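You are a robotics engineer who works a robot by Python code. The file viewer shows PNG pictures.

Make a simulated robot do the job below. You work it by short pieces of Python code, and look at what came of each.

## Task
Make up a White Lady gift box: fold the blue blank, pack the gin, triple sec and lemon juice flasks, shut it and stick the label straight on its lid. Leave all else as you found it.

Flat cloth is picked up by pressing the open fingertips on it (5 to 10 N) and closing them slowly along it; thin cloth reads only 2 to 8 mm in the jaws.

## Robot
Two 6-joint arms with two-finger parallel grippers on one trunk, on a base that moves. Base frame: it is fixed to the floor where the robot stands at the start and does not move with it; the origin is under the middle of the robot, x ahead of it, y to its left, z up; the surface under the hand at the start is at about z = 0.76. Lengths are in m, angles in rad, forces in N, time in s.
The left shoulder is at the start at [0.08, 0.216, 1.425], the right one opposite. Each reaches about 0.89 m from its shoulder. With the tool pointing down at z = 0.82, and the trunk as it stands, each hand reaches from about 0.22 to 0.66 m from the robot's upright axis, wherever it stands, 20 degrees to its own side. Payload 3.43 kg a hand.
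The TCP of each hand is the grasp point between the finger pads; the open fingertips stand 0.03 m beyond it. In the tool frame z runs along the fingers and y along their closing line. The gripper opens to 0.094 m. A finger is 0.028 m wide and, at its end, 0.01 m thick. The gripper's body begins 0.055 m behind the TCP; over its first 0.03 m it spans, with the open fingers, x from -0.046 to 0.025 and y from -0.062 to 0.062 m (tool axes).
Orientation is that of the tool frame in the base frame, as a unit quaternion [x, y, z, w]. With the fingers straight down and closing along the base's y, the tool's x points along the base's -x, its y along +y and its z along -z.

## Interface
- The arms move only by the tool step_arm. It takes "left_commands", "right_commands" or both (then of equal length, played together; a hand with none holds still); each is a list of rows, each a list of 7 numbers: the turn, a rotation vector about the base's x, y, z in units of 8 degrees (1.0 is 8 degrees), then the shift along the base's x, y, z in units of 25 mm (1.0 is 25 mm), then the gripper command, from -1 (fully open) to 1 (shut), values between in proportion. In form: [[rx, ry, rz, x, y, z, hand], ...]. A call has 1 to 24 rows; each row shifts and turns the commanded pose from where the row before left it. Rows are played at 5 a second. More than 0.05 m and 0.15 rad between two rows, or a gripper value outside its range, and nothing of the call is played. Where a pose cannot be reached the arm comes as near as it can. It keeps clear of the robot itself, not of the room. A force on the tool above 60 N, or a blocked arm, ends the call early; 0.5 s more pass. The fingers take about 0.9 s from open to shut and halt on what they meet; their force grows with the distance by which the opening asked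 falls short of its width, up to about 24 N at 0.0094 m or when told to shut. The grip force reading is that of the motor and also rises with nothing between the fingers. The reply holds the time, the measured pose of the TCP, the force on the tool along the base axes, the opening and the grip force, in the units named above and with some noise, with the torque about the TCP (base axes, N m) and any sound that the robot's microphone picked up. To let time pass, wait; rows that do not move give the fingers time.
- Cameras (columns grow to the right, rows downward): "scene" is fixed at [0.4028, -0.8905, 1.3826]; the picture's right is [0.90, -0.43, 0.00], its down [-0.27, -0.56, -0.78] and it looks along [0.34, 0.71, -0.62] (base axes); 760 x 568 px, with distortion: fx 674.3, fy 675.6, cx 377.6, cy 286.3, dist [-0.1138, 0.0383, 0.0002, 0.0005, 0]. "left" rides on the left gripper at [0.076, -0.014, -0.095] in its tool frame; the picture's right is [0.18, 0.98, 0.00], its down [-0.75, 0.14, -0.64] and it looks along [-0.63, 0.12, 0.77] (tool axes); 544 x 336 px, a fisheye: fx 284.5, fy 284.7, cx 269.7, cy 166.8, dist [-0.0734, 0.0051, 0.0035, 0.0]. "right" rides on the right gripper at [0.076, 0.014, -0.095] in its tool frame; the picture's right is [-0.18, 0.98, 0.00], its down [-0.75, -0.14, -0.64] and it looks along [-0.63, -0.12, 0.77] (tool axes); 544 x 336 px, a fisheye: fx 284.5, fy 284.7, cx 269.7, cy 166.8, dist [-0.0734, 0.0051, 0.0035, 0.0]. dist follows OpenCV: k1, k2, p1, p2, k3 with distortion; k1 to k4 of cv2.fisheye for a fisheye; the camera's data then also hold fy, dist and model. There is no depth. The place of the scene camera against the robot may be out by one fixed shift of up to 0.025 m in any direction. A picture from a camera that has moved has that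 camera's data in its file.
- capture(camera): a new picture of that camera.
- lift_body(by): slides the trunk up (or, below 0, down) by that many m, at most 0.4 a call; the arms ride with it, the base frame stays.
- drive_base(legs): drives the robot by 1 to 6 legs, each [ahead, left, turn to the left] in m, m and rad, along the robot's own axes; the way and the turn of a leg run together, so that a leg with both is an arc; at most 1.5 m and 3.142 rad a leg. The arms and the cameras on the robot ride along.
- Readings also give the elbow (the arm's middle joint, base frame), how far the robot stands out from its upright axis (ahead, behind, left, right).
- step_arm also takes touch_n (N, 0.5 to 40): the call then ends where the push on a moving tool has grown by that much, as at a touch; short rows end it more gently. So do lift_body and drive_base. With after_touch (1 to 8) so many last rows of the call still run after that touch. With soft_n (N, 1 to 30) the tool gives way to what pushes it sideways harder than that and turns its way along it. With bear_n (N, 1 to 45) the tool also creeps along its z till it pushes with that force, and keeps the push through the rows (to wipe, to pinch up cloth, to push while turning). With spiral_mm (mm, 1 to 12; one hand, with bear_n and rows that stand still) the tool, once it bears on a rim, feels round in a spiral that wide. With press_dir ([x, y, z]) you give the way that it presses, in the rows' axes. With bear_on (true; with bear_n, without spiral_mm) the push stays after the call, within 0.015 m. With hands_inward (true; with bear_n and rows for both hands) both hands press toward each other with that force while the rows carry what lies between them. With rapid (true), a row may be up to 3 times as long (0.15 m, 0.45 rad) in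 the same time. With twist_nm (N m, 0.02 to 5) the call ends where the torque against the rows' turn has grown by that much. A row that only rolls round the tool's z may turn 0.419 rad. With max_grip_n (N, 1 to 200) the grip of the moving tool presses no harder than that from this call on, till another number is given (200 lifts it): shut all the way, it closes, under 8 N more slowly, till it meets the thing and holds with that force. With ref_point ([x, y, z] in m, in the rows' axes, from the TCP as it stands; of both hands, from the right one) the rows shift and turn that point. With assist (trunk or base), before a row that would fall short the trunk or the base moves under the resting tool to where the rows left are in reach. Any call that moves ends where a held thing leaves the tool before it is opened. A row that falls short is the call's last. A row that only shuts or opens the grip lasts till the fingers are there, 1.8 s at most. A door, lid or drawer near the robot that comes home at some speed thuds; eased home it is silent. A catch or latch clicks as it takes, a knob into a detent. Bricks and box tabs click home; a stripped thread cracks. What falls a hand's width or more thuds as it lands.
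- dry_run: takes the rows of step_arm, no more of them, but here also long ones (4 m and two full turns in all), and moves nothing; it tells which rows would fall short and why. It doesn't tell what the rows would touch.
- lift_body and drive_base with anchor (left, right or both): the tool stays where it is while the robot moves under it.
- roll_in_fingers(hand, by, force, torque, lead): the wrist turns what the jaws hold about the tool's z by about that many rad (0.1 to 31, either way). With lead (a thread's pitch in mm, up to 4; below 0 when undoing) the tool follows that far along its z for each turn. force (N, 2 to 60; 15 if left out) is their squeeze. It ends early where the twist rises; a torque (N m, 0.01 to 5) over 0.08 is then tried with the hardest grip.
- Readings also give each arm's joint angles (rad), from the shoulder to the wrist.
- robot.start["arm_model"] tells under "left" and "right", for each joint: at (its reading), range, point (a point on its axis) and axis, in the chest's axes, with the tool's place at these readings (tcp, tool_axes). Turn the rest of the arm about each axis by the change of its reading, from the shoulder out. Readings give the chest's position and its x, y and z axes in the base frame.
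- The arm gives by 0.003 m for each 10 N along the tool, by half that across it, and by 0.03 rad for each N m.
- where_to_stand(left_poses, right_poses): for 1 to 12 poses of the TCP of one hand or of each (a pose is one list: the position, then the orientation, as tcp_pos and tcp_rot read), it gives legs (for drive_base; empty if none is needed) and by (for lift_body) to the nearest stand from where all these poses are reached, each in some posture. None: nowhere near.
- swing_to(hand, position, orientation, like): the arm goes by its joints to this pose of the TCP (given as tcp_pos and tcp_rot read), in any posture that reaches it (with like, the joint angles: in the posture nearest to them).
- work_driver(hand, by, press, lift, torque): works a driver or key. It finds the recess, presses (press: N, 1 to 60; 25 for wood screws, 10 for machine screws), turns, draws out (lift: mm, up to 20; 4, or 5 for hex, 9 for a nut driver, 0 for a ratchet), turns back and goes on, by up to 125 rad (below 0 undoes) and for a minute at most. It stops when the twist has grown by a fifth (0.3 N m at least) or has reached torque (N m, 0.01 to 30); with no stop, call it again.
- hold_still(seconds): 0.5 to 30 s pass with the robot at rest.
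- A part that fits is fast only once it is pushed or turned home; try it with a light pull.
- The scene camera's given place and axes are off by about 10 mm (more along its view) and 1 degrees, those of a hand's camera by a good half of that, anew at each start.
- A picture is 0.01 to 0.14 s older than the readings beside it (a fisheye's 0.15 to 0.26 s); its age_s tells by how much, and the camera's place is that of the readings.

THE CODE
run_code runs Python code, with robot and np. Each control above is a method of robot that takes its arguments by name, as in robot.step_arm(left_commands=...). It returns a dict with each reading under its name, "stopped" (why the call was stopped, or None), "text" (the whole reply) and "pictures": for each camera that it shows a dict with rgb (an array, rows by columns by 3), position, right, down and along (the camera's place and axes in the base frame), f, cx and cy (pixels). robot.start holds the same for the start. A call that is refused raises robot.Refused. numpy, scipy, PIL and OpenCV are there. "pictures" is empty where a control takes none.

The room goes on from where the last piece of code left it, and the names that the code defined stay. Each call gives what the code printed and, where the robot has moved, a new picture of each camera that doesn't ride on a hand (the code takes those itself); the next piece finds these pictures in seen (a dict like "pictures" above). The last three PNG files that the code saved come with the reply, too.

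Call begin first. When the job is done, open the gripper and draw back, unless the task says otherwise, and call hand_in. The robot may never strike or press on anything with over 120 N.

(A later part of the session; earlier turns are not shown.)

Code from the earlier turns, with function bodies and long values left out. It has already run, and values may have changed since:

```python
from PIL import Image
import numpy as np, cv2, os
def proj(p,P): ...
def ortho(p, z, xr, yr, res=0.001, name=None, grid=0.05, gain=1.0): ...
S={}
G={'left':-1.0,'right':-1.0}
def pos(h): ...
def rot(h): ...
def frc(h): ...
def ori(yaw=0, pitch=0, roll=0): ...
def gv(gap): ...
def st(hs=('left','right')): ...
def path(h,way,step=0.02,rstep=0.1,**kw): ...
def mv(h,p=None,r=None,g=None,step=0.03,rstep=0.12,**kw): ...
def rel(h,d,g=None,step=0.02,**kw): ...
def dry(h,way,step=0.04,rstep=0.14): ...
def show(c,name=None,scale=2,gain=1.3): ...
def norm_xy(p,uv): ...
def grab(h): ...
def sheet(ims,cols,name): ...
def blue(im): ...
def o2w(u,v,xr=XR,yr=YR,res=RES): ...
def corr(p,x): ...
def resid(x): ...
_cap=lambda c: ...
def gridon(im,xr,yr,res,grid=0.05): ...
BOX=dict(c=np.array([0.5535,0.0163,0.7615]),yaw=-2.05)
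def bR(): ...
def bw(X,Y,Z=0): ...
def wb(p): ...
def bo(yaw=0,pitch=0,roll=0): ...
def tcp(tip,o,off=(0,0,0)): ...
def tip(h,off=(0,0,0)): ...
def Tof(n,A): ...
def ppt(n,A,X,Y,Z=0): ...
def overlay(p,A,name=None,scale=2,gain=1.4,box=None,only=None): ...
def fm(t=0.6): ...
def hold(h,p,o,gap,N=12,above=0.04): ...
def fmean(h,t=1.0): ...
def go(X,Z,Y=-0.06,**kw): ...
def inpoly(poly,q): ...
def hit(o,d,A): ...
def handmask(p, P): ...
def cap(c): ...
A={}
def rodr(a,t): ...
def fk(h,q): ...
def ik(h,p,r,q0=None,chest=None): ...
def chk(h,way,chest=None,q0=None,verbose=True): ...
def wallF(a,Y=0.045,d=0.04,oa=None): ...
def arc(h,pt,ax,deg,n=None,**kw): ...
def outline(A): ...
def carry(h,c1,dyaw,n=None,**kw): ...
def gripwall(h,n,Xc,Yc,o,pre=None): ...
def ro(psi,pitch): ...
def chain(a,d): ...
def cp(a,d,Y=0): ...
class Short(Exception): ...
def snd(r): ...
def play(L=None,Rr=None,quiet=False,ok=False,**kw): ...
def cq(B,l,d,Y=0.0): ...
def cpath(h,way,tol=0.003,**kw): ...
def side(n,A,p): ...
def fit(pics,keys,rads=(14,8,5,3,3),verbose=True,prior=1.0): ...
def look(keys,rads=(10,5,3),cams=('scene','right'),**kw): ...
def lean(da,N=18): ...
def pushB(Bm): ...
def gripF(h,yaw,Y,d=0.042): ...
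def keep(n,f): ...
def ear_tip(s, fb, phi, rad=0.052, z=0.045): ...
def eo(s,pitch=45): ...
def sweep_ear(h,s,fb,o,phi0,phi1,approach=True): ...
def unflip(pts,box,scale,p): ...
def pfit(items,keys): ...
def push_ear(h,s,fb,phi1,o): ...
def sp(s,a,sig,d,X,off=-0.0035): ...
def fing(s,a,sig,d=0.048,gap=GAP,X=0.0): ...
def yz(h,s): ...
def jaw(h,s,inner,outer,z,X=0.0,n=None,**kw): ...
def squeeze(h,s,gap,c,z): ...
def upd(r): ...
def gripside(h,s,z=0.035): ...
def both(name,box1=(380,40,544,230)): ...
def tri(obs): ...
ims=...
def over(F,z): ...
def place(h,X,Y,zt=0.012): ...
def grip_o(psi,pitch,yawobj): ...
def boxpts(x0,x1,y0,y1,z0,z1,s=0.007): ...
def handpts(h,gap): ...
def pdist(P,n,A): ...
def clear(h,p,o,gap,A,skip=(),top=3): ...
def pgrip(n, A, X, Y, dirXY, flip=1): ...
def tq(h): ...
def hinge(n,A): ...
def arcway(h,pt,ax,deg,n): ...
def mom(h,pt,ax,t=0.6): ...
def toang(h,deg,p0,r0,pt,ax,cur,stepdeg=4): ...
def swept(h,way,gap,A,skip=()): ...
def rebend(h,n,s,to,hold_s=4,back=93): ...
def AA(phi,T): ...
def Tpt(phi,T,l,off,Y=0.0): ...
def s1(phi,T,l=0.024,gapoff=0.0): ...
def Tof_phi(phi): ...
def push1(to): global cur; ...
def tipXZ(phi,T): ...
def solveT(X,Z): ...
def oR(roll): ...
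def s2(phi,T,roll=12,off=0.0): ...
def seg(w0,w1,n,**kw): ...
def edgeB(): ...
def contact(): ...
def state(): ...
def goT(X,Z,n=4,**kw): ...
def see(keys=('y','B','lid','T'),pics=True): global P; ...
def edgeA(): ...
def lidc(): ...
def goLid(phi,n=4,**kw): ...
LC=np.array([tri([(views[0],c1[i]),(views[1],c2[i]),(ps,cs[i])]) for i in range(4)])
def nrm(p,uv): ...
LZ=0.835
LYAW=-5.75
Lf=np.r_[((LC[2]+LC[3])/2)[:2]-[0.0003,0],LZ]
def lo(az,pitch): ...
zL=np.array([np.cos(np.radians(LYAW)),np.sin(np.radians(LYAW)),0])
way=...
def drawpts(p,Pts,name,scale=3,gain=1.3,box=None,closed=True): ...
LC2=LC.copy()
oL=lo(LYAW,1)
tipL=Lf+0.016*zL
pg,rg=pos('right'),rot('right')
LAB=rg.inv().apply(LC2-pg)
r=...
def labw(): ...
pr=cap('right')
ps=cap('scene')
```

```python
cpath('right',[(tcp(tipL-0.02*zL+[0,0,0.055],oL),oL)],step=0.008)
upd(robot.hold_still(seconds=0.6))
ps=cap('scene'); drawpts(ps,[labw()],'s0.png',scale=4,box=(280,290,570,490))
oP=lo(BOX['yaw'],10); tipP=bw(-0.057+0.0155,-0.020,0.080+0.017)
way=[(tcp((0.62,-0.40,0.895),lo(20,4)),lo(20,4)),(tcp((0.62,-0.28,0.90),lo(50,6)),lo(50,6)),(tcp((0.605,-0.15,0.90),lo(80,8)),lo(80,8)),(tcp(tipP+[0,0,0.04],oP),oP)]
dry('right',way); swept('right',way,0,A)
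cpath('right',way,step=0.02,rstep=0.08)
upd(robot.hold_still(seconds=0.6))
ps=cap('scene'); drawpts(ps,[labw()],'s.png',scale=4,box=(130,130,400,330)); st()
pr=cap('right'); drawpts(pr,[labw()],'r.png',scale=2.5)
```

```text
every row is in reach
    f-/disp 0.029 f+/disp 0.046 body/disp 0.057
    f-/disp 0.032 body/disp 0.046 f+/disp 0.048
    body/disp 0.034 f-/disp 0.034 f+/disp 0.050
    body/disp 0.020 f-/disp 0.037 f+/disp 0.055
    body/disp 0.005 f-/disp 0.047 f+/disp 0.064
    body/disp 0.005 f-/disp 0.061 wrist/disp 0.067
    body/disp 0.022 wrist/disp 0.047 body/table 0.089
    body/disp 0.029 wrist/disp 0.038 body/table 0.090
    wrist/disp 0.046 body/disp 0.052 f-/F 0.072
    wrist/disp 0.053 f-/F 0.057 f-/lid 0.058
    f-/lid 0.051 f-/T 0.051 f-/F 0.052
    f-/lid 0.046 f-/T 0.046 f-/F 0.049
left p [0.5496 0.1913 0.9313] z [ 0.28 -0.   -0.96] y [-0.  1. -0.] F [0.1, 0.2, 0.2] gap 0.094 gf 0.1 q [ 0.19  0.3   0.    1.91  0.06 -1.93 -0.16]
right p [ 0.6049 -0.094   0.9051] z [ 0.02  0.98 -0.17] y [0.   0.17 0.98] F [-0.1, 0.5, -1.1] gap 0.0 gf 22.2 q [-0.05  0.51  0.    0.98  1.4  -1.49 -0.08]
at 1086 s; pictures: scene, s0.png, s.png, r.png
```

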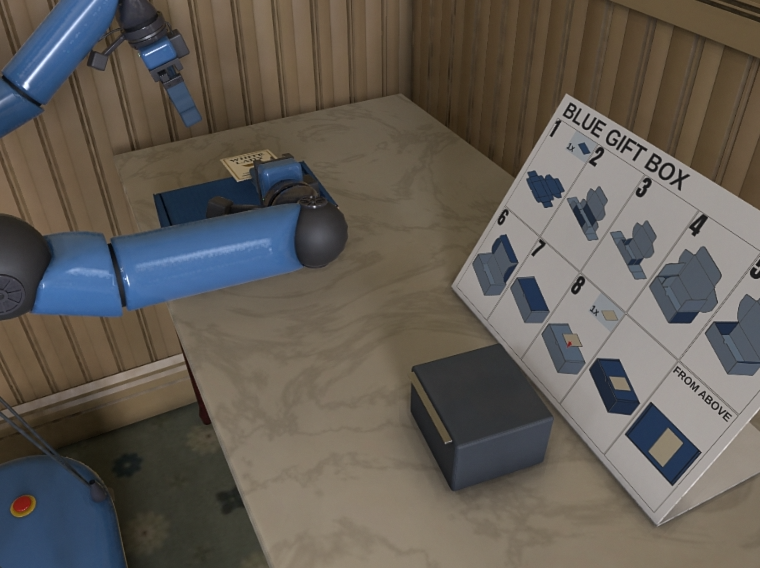

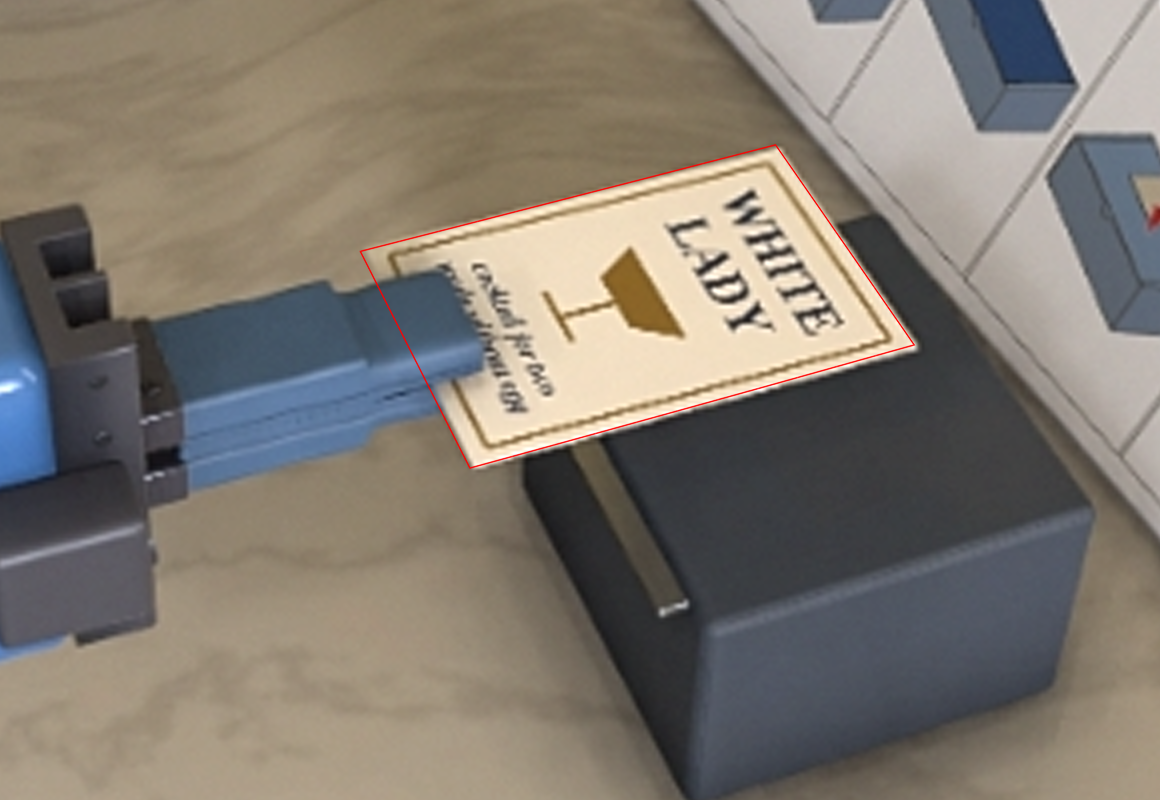

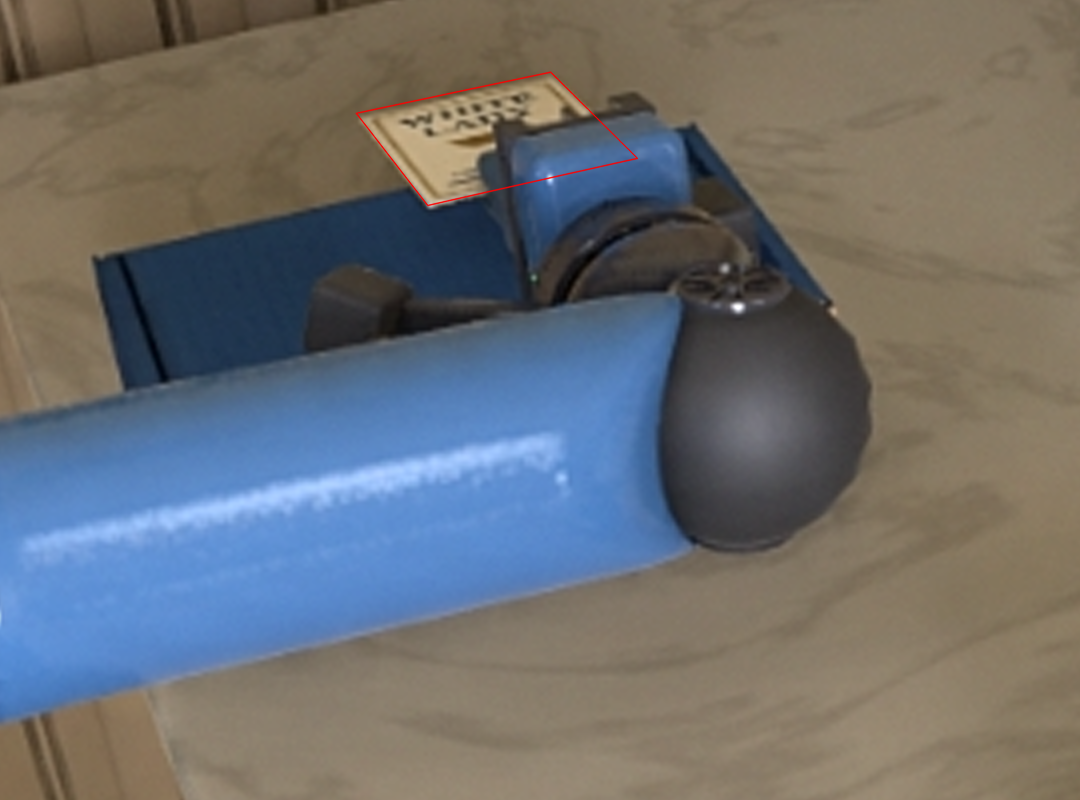

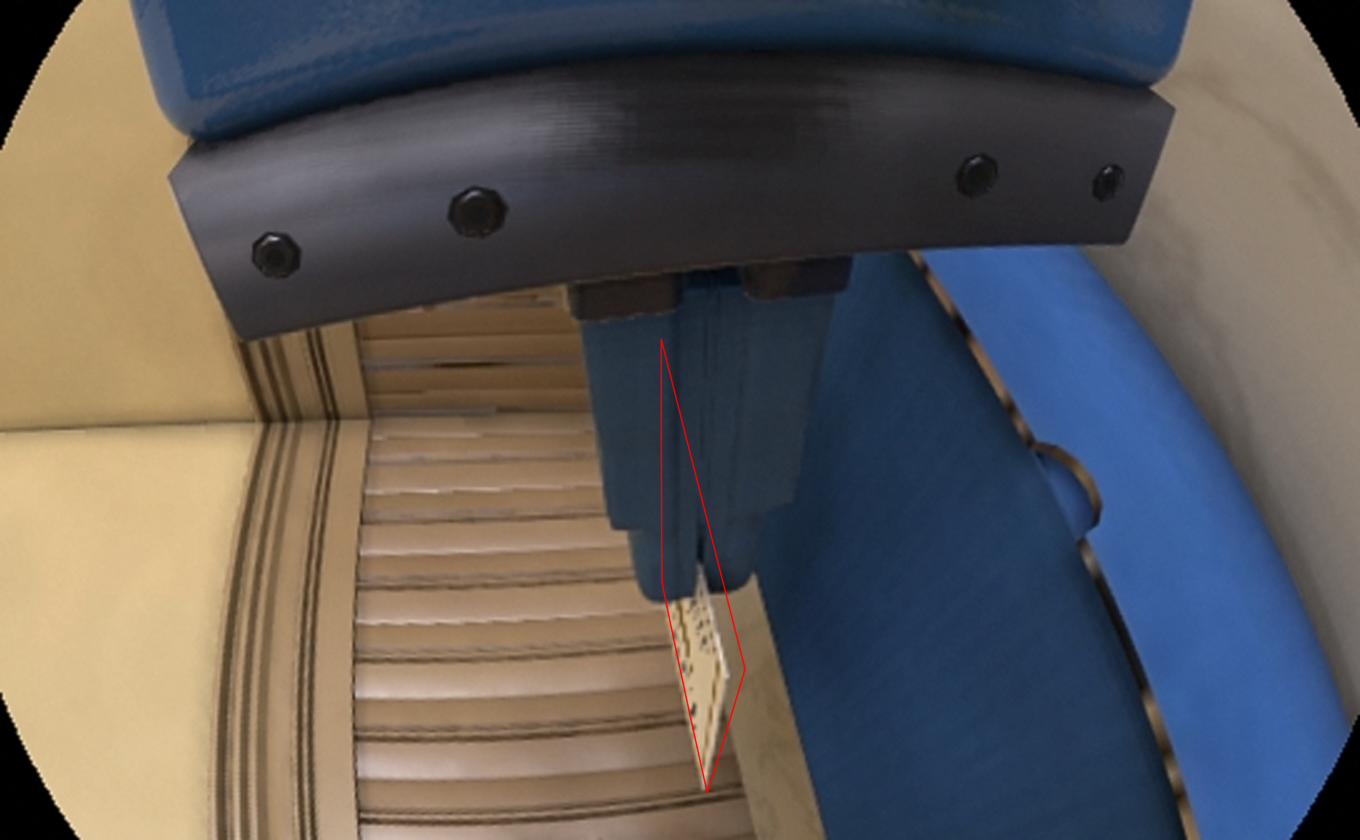

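```python
r=upd(robot.drive_base(legs=[[0.085,0.0,0.0]],anchor='both')); print(r['stopped'],r['robot x, y, heading'])
r=upd(robot.lift_body(by=0.07,anchor='both')); print(r['stopped'],S['chest position']); st()
way=[((0.60,0.03,0.965),ori(0,10,-8))]
chk('left',way)
cpath('left',way,step=0.02)
upd(robot.hold_still(seconds=0.7))
pl=cap('left'); 
def boxrect(Z=0.079,hx=0.0785,hy=0.122): return [bw(hx,hy,Z),bw(hx,-hy,Z),bw(-hx,-hy,Z),bw(-hx,hy,Z)]
def target(Z=0.0795): return [bw(0.057,0.018,Z),bw(0.057,-0.058,Z),bw(-0.057,-0.058,Z),bw(-0.057,0.018,Z)]
drawpts(pl,[labw(),boxrect()],'l.png',scale=2.5,gain=1.5)
print(np.round([wb(p) for p in labw()],4))
```

```text
None [0.0875, -0.1063, -0.004]
None [0.0866, -0.1056, 1.3709]
left p [0.5513 0.1908 0.9302] z [ 0.28 -0.   -0.96] y [ 0.  1. -0.] F [0.8, -0.2, 0.8] gap 0.094 gf 0.0 q [ 0.24  0.01  0.    2.06  0.07 -1.79 -0.22]
right p [ 0.6058 -0.0954  0.9041] z [ 0.02  0.98 -0.17] y [0.   0.17 0.98] F [-0.3, -0.7, 0.4] gap 0.0 gf 22.9 q [-0.06  0.27  0.    1.13  1.41 -1.47 -0.16]
[0.6   0.03  0.965] q [-0.13  0.22  1.92  0.12 -1.94  0.2 ] err 0.000 elbow [0.28 0.1  1.02] wrist [0.56 0.06 1.16]
[[ 0.0558  0.0162  0.1226]
 [ 0.0554 -0.0602  0.1227]
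 [-0.0568 -0.0596  0.1405]
 [-0.0569  0.0159  0.1404]]
at 1094 s; pictures: scene, l.png
```

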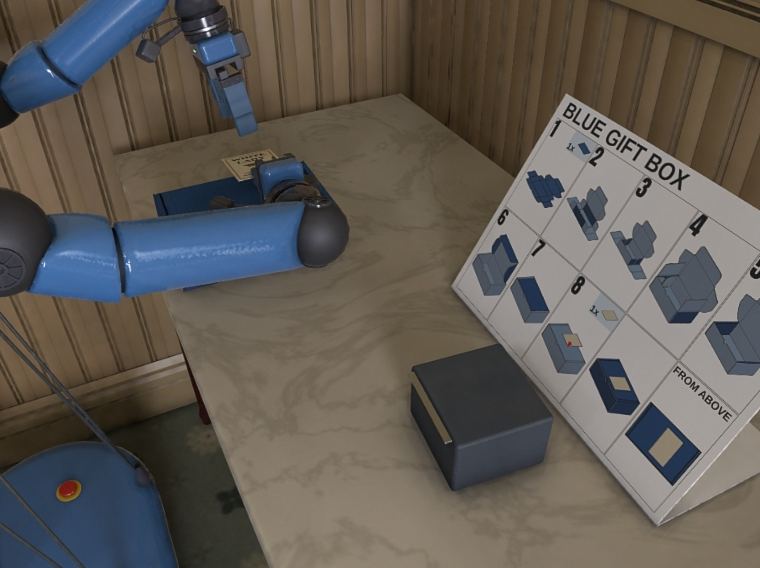

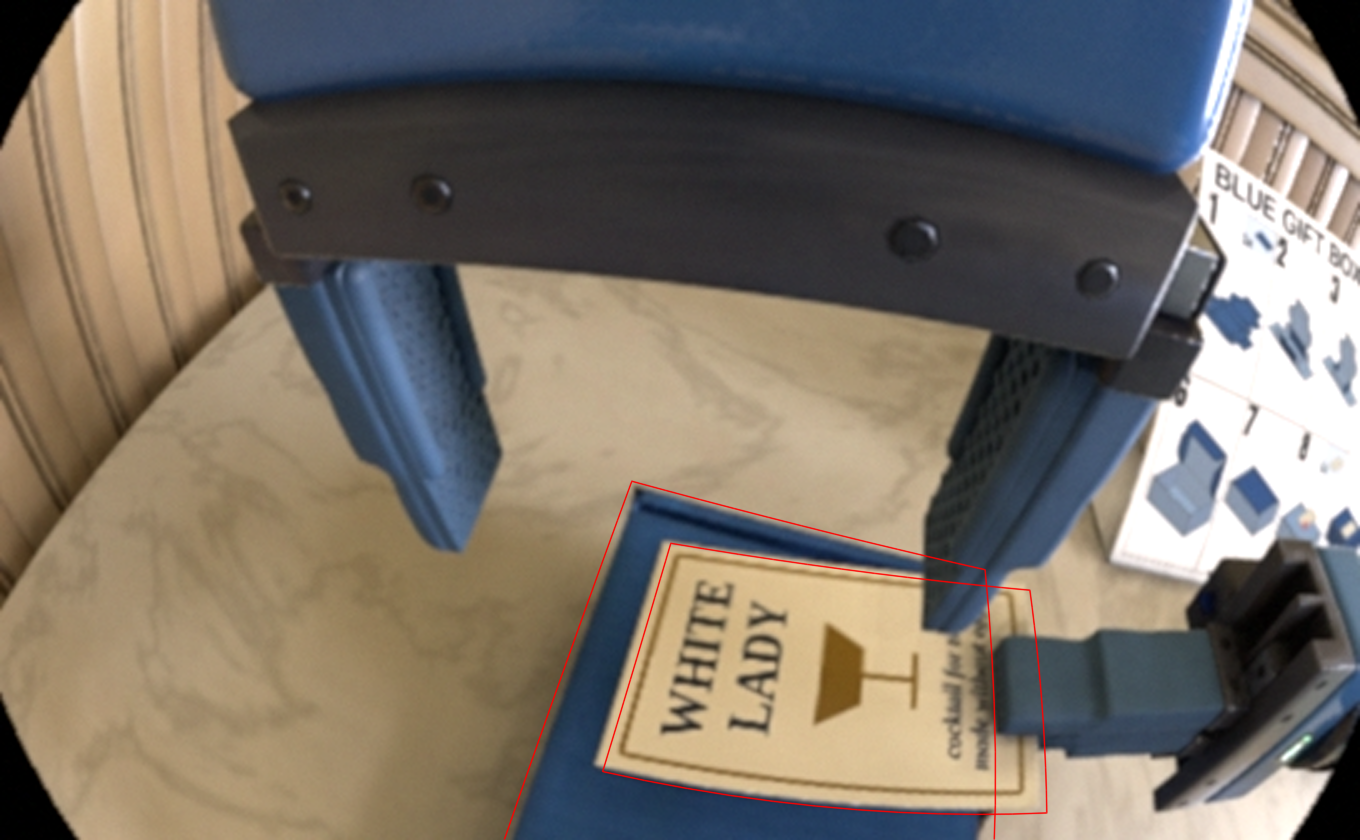

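```python
def labpose(X0,Y0,zfar,yaw,pitch=10):
    o=lo(yaw,pitch); far=(LAB[0]+LAB[1])/2
    return bw(X0+0.057,Y0,zfar)-o.apply(far),o
p,o=labpose(0,-0.020,0.088,BOX['yaw'])
print(clear('right',p,o,0.0,A))
cpath('right',[(p,o)],step=0.008)
VV=[]
for w in (((0.60,-0.015,0.955),ori(0,6,0)),((0.55,-0.015,0.955),ori(0,12,0))):
    cpath('left',[w],step=0.02); upd(robot.hold_still(seconds=0.7)); VV.append(cap('left'))
print(np.round([wb(p) for p in labw()],4))
ims=[ortho(v,0.8395,(0.45,0.73),(-0.13,0.08),res=0.0004,grid=0.02,gain=1.5) for v in VV]
Image.fromarray(np.concatenate(ims,1)).save('o.png')
drawpts(VV[0],[labw(),boxrect()],'l.png',scale=2.5,gain=1.5)
```

```text
f-/lid 0.013 f-/T 0.014 f-/F 0.017
[ 0.6   -0.015  0.955] q [-0.29  0.28  1.81 -0.03 -1.98  0.28] err 0.005 elbow [0.3  0.07 1.03] wrist [ 0.58 -0.01  1.16]
Traceback (most recent call last):
  File "code137", line 10, in <module>
    cpath('left',[w],step=0.02); upd(robot.hold_still(seconds=0.7)); VV.append(cap('left'))
    ~~~~~^^^^^^^^^^^^^^^^^^^^^^
  File "code30", line 8, in cpath
    chk(h,w2); raise Short('ik %.3f'%e)
               ^^^^^^^^^^^^^^^^^^^^^^^^
Short: ik 0.005
at 1095 s; pictures: scene
```

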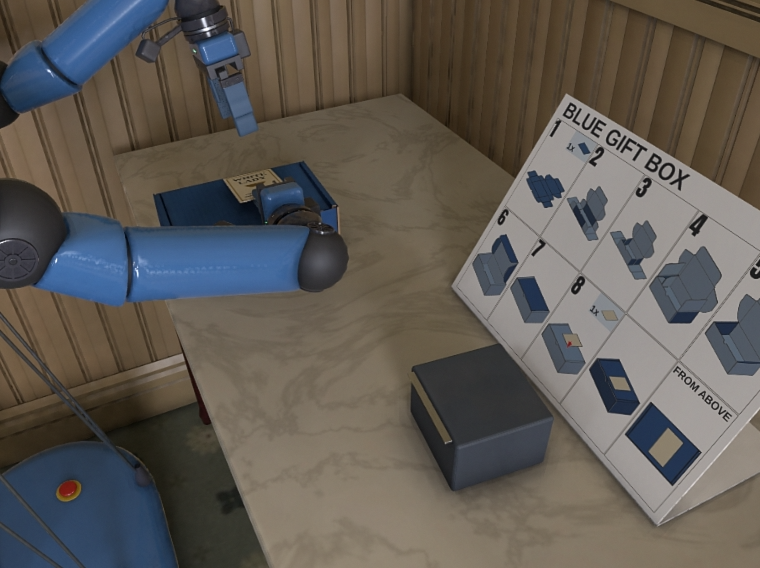

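```python
VV=[]
for w in (((0.60,-0.015,0.945),ori(0,8,0)),((0.545,-0.015,0.94),ori(0,11,0))):
    cpath('left',[w],step=0.02); upd(robot.hold_still(seconds=0.7)); VV.append(cap('left'))
print(np.round([wb(p) for p in labw()],4))
ims=[ortho(v,0.8395,(0.45,0.73),(-0.13,0.08),res=0.0004,grid=0.02,gain=1.5) for v in VV]
Image.fromarray(np.concatenate(ims,1)).save('o.png')
drawpts(VV[0],[labw(),boxrect()],'l.png',scale=2.5,gain=1.5)
drawpts(VV[1],[labw(),boxrect()],'l2.png',scale=2.5,gain=1.5)
```

```text
[[ 0.0583  0.019   0.0882]
 [ 0.058  -0.0573  0.0883]
 [-0.0542 -0.0568  0.1061]
 [-0.0544  0.0187  0.106 ]]
at 1099 s; pictures: scene, o.png, l.png, l2.png
```

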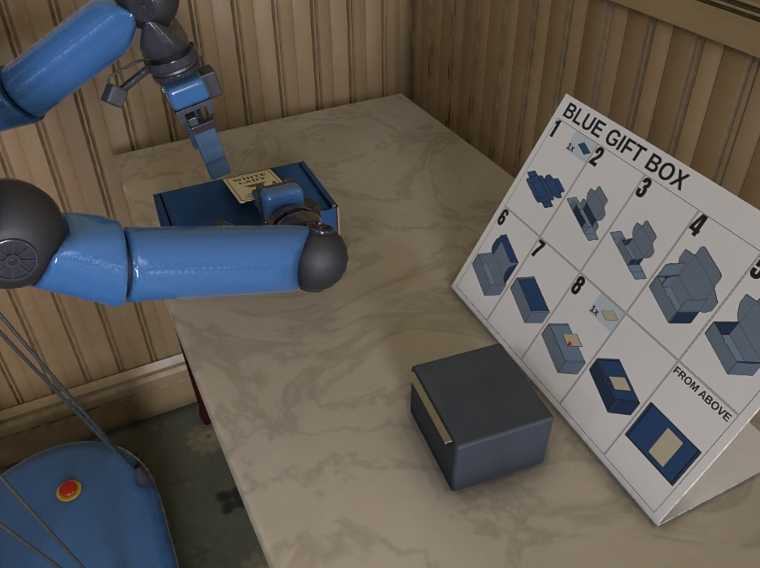

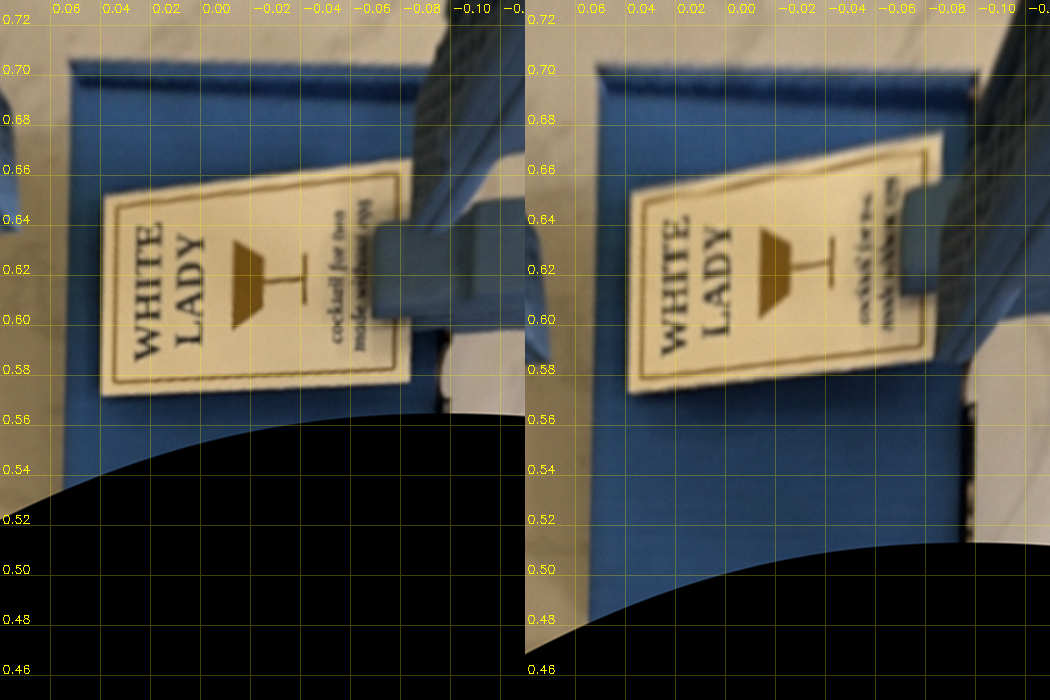

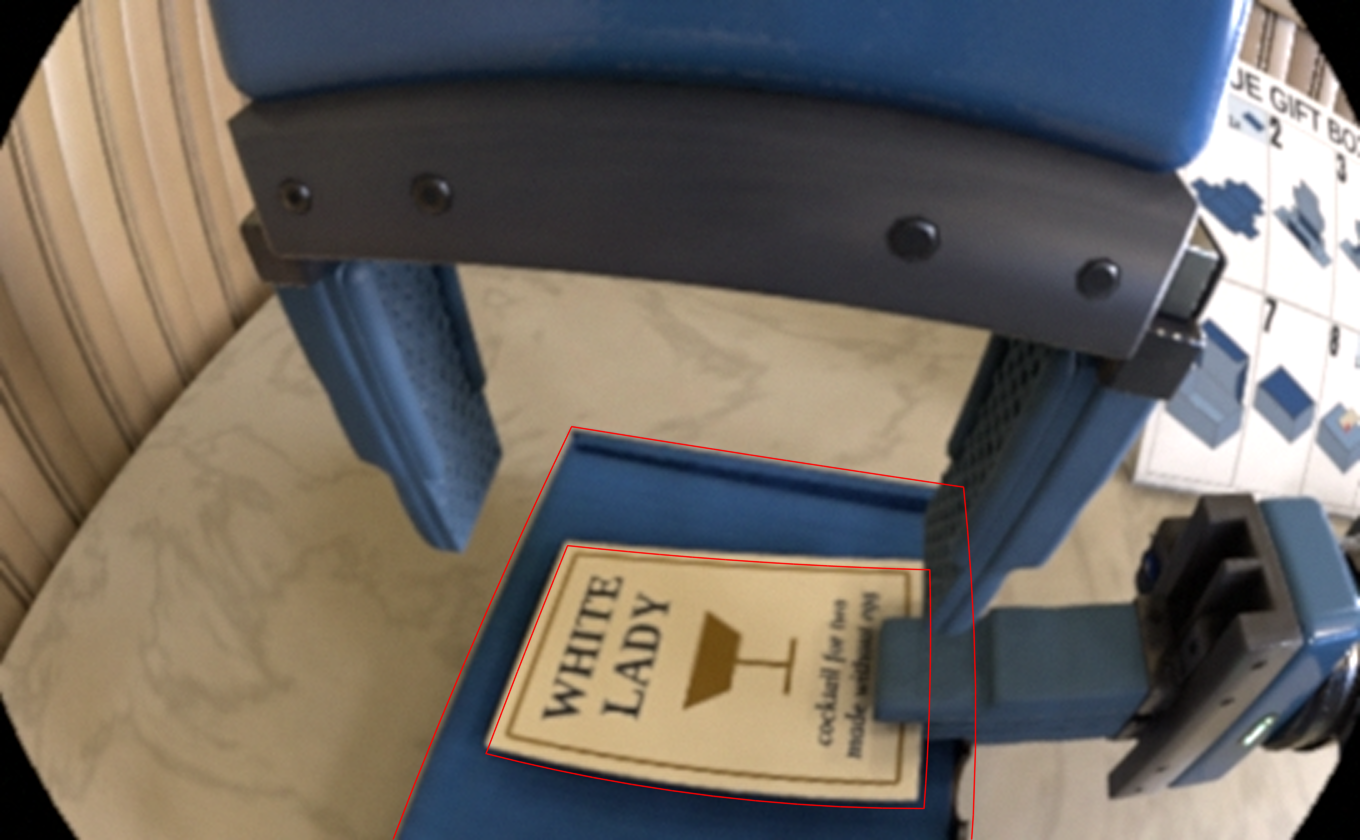

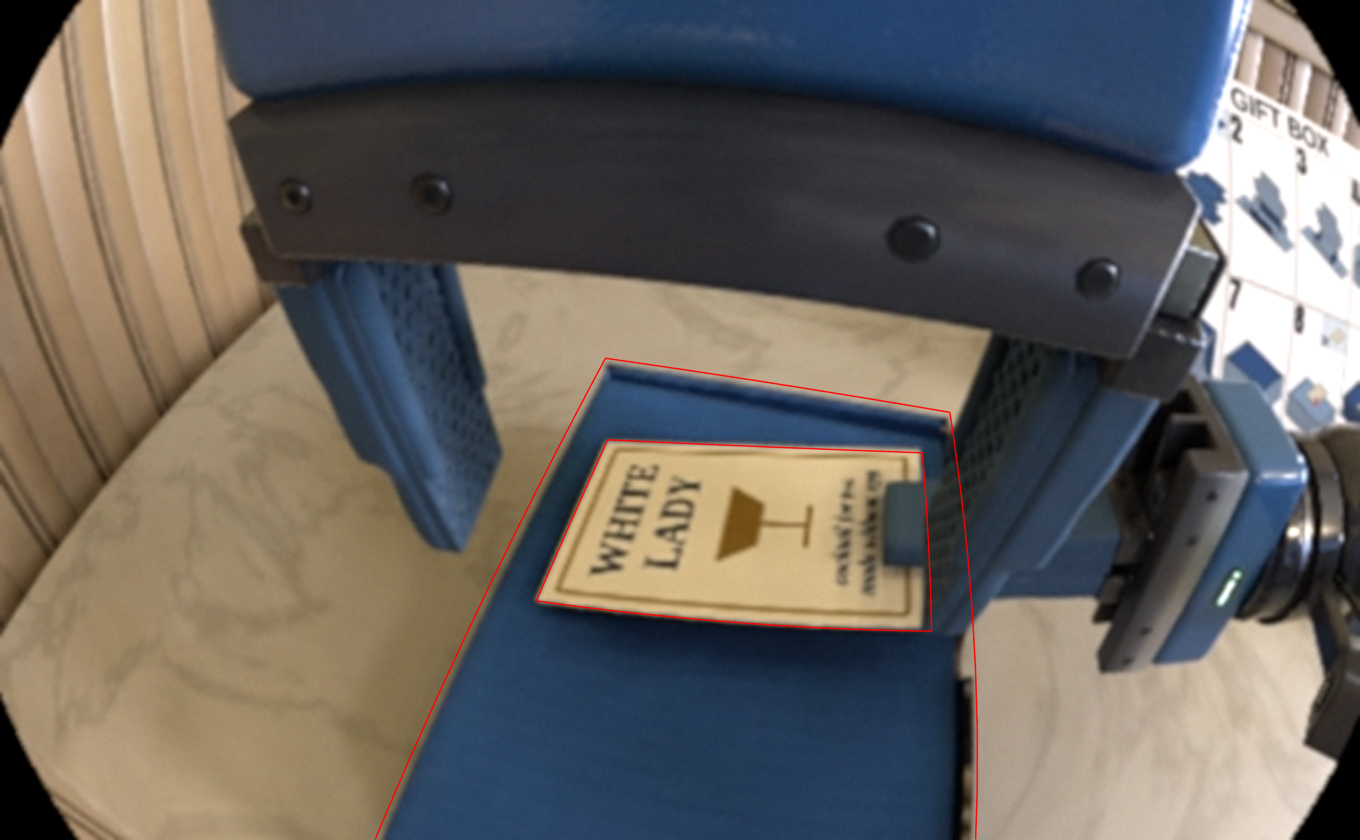

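```python
BOX['c'][:2]=(0.584,-0.0228); BOX['yaw']=89.4
cpath('left',[((0.60,0.035,0.925),ori(0,5,-15),1.0)],step=0.02)
p,o=labpose(-0.001,-0.0195,0.083,BOX['yaw'])
cpath('right',[(p,o)],step=0.003)
F0=fmean('right',1.0); T0_=tq('right'); print(F0,T0_)
for z in (0.081,0.0795,0.078):
    p,o=labpose(-0.001,-0.0195,z,BOX['yaw'])
    r=mv('right',p,o,step=0.001,touch_n=3,ok=True); print(z,r['stopped'],fmean('right',0.8),np.round(tq('right'),3),np.round(wb(labw()[:2].mean(0)),4))
    if r['stopped']: break
pr=cap('right'); drawpts(pr,[labw()],'r.png',scale=4,box=(150,0,400,170))
pl=cap('left'); drawpts(pl,[labw(),target()],'l.png',scale=2.5,gain=1.5)
print(clear('right',pos('right'),rot('right'),0.0,A))
```

```text
[0.2 0.3 0.1] [-0.05  0.02  0.04]
0.081 None [ 1.2  0.  -0.4] [-0.01  0.01  0.03] [ 0.0534 -0.0185  0.0819]
0.0795 None [0.3 0.2 1.6] [ 0.13 -0.02 -0.04] [ 0.057  -0.0188  0.079 ]
0.078 None [-0.4 -0.6  0.7] [ 0.12 -0.03  0.  ] [ 0.0562 -0.0186  0.0786]
f-/lid 0.004 f-/T 0.005 f-/F 0.007
at 1108 s; pictures: scene, r.png, l.png
```

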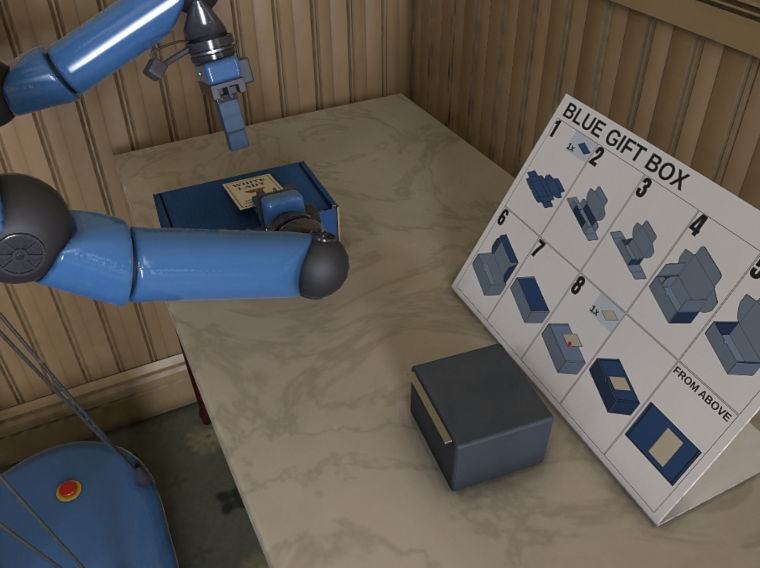

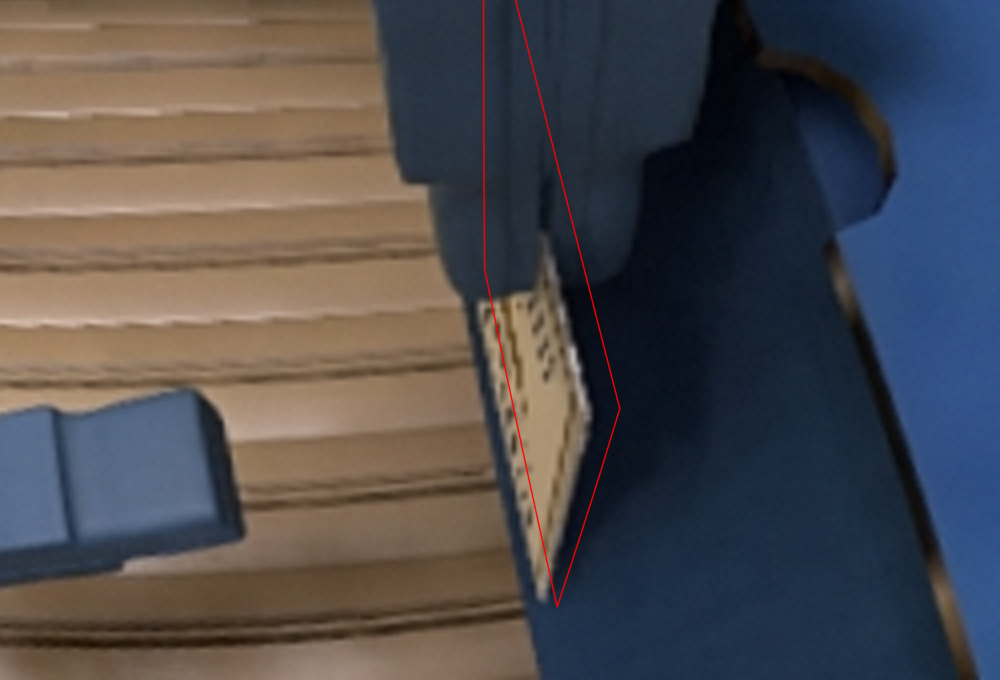

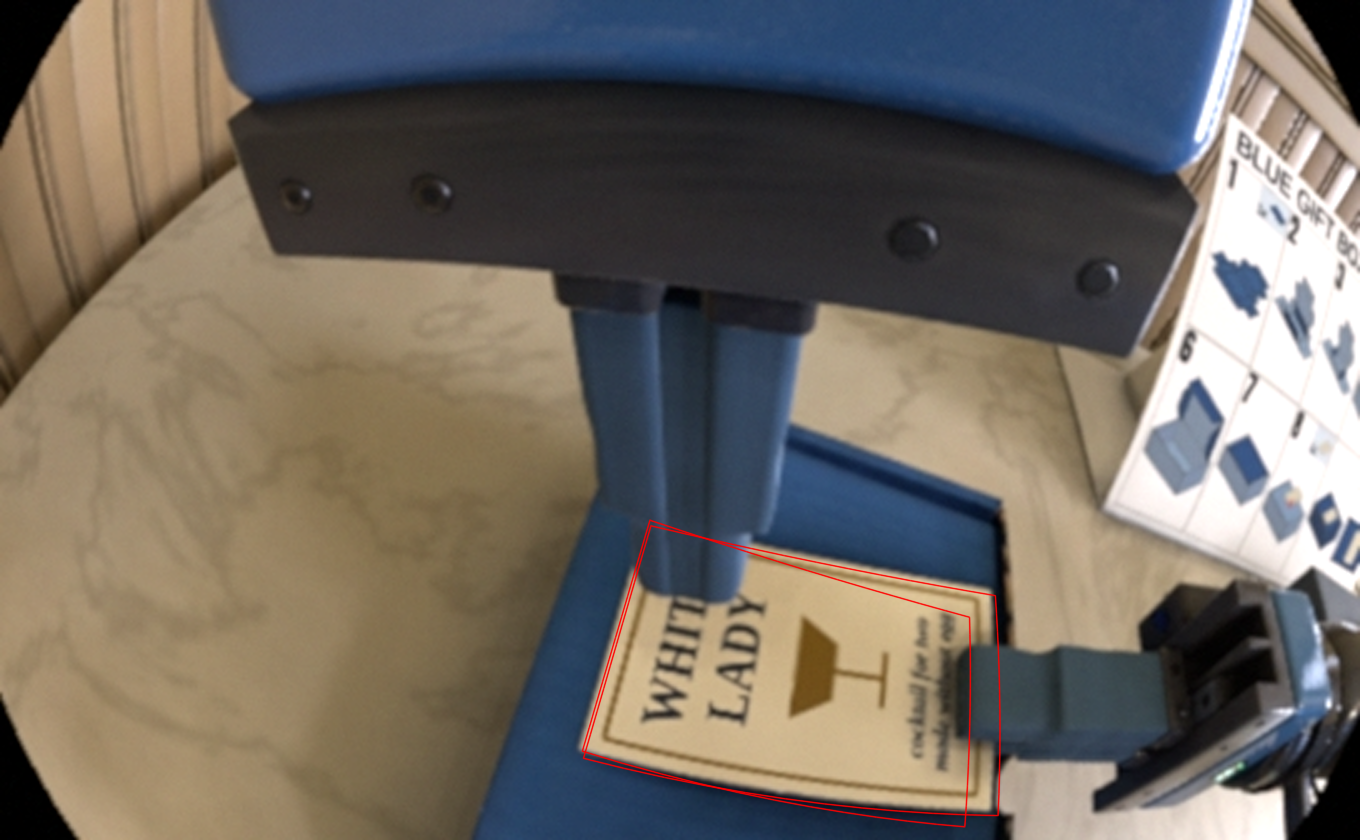

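```python
oH=ori(0,0,-15)
cpath('left',[(tcp(bw(0.033,-0.020,0.11),oH),oH),(tcp(bw(0.033,-0.020,0.091),oH),oH)],step=0.008)
r=upd(robot.step_arm(left_commands=[[0,0,0,0,0,0,G['left']]]*4,bear_n=4,bear_on=True,press_dir=[0,0,-1])); print(r['stopped'],np.round(wb(tip('left')),4),frc('left'),frc('right'),tq('right'))
r=rel('right',(0,0,0.0015),g=gv(0.007),step=0.002,ok=True); print(r['stopped']); print(fmean('right',0.8),frc('left'),np.round(wb(tip('left')),4),S['right_finger_gap'])
pr=cap('right'); drawpts(pr,[target()],'r.png',scale=4,box=(150,0,400,170))
pl=cap('left'); drawpts(pl,[target()],'l.png',scale=2.5,gain=1.5)
```

```text
None [ 0.032  -0.0212  0.0846] [1.  0.3 0.2] [-0.9 -0.1  1.4] [ 0.19 -0.06  0.03]
None
[-1.  -0.1 -1. ] [-0.5  0.3  2.9] [ 0.0313 -0.0202  0.0833] 0.0062
at 1112 s; pictures: scene, r.png, l.png
```

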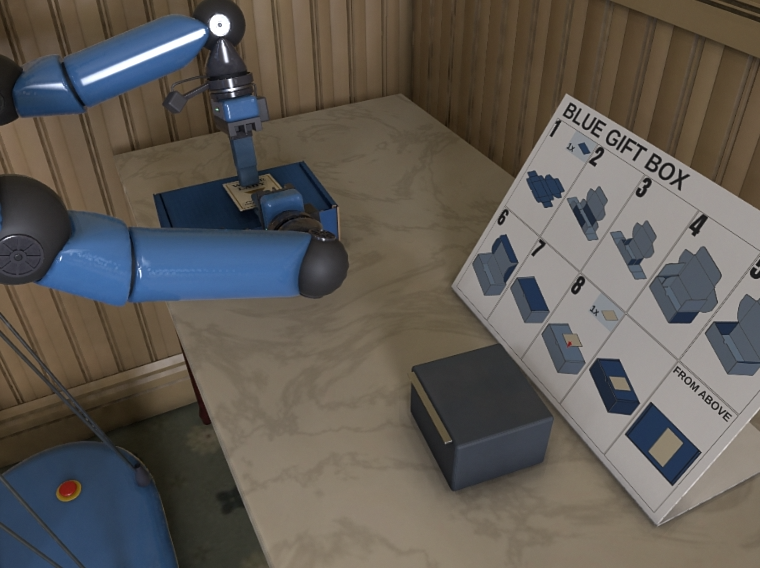

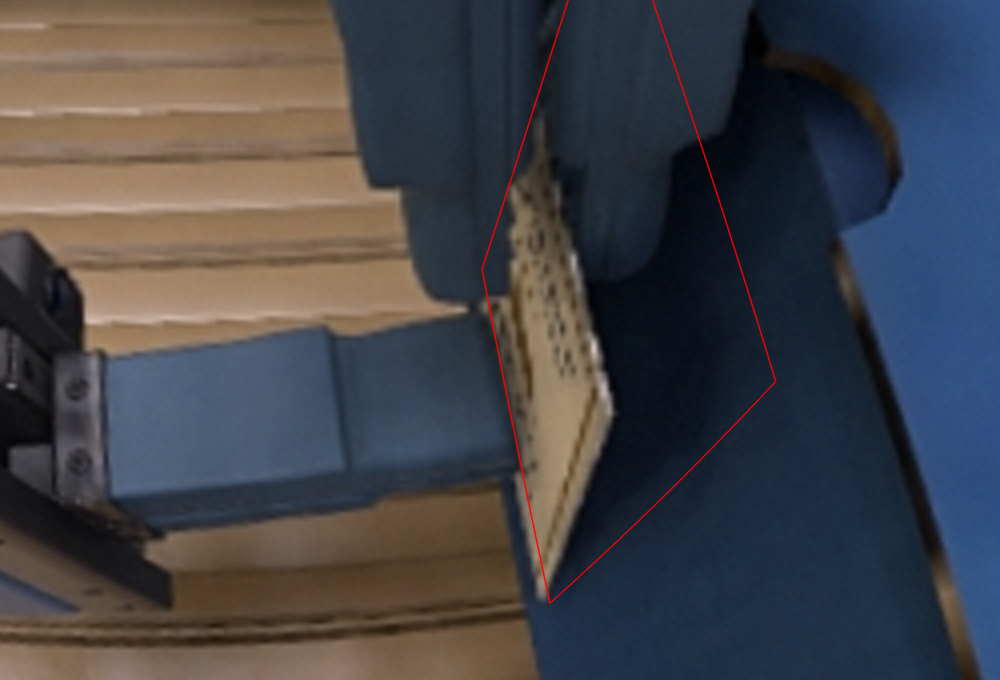

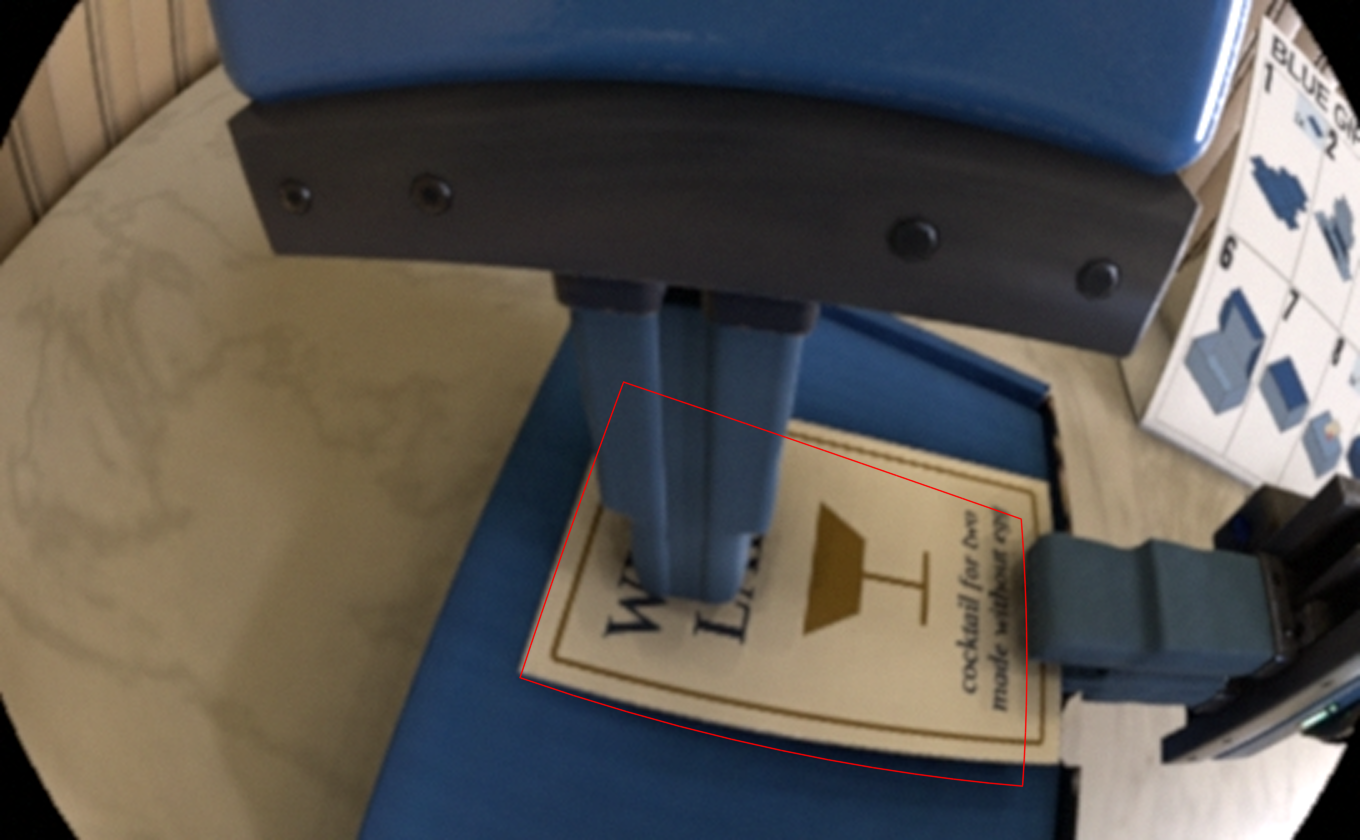

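```python
Xax=bR().apply([1,0,0])
r=rel('right',-0.024*Xax,step=0.002,ok=True); print(r['stopped'],frc('right'),frc('left'),np.round(wb(tip('left')),4))
r=rel('right',-0.03*Xax+np.array([0,0,0.01]),step=0.008,ok=True)
upd(robot.hold_still(seconds=1.5)); print(frc('left'),np.round(wb(tip('left')),4))
pr=cap('right'); drawpts(pr,[target()],'r.png',scale=4,box=(150,0,400,170))
pl=cap('left'); drawpts(pl,[target()],'l.png',scale=2.5,gain=1.5)
```

```text
None [0.7 0.6 0.3] [-0.6  0.5  3.9] [ 0.0301 -0.0207  0.079 ]
[-1.1 -0.4  2.8] [ 0.0301 -0.0207  0.079 ]
at 1118 s; pictures: scene, r.png, l.png
```

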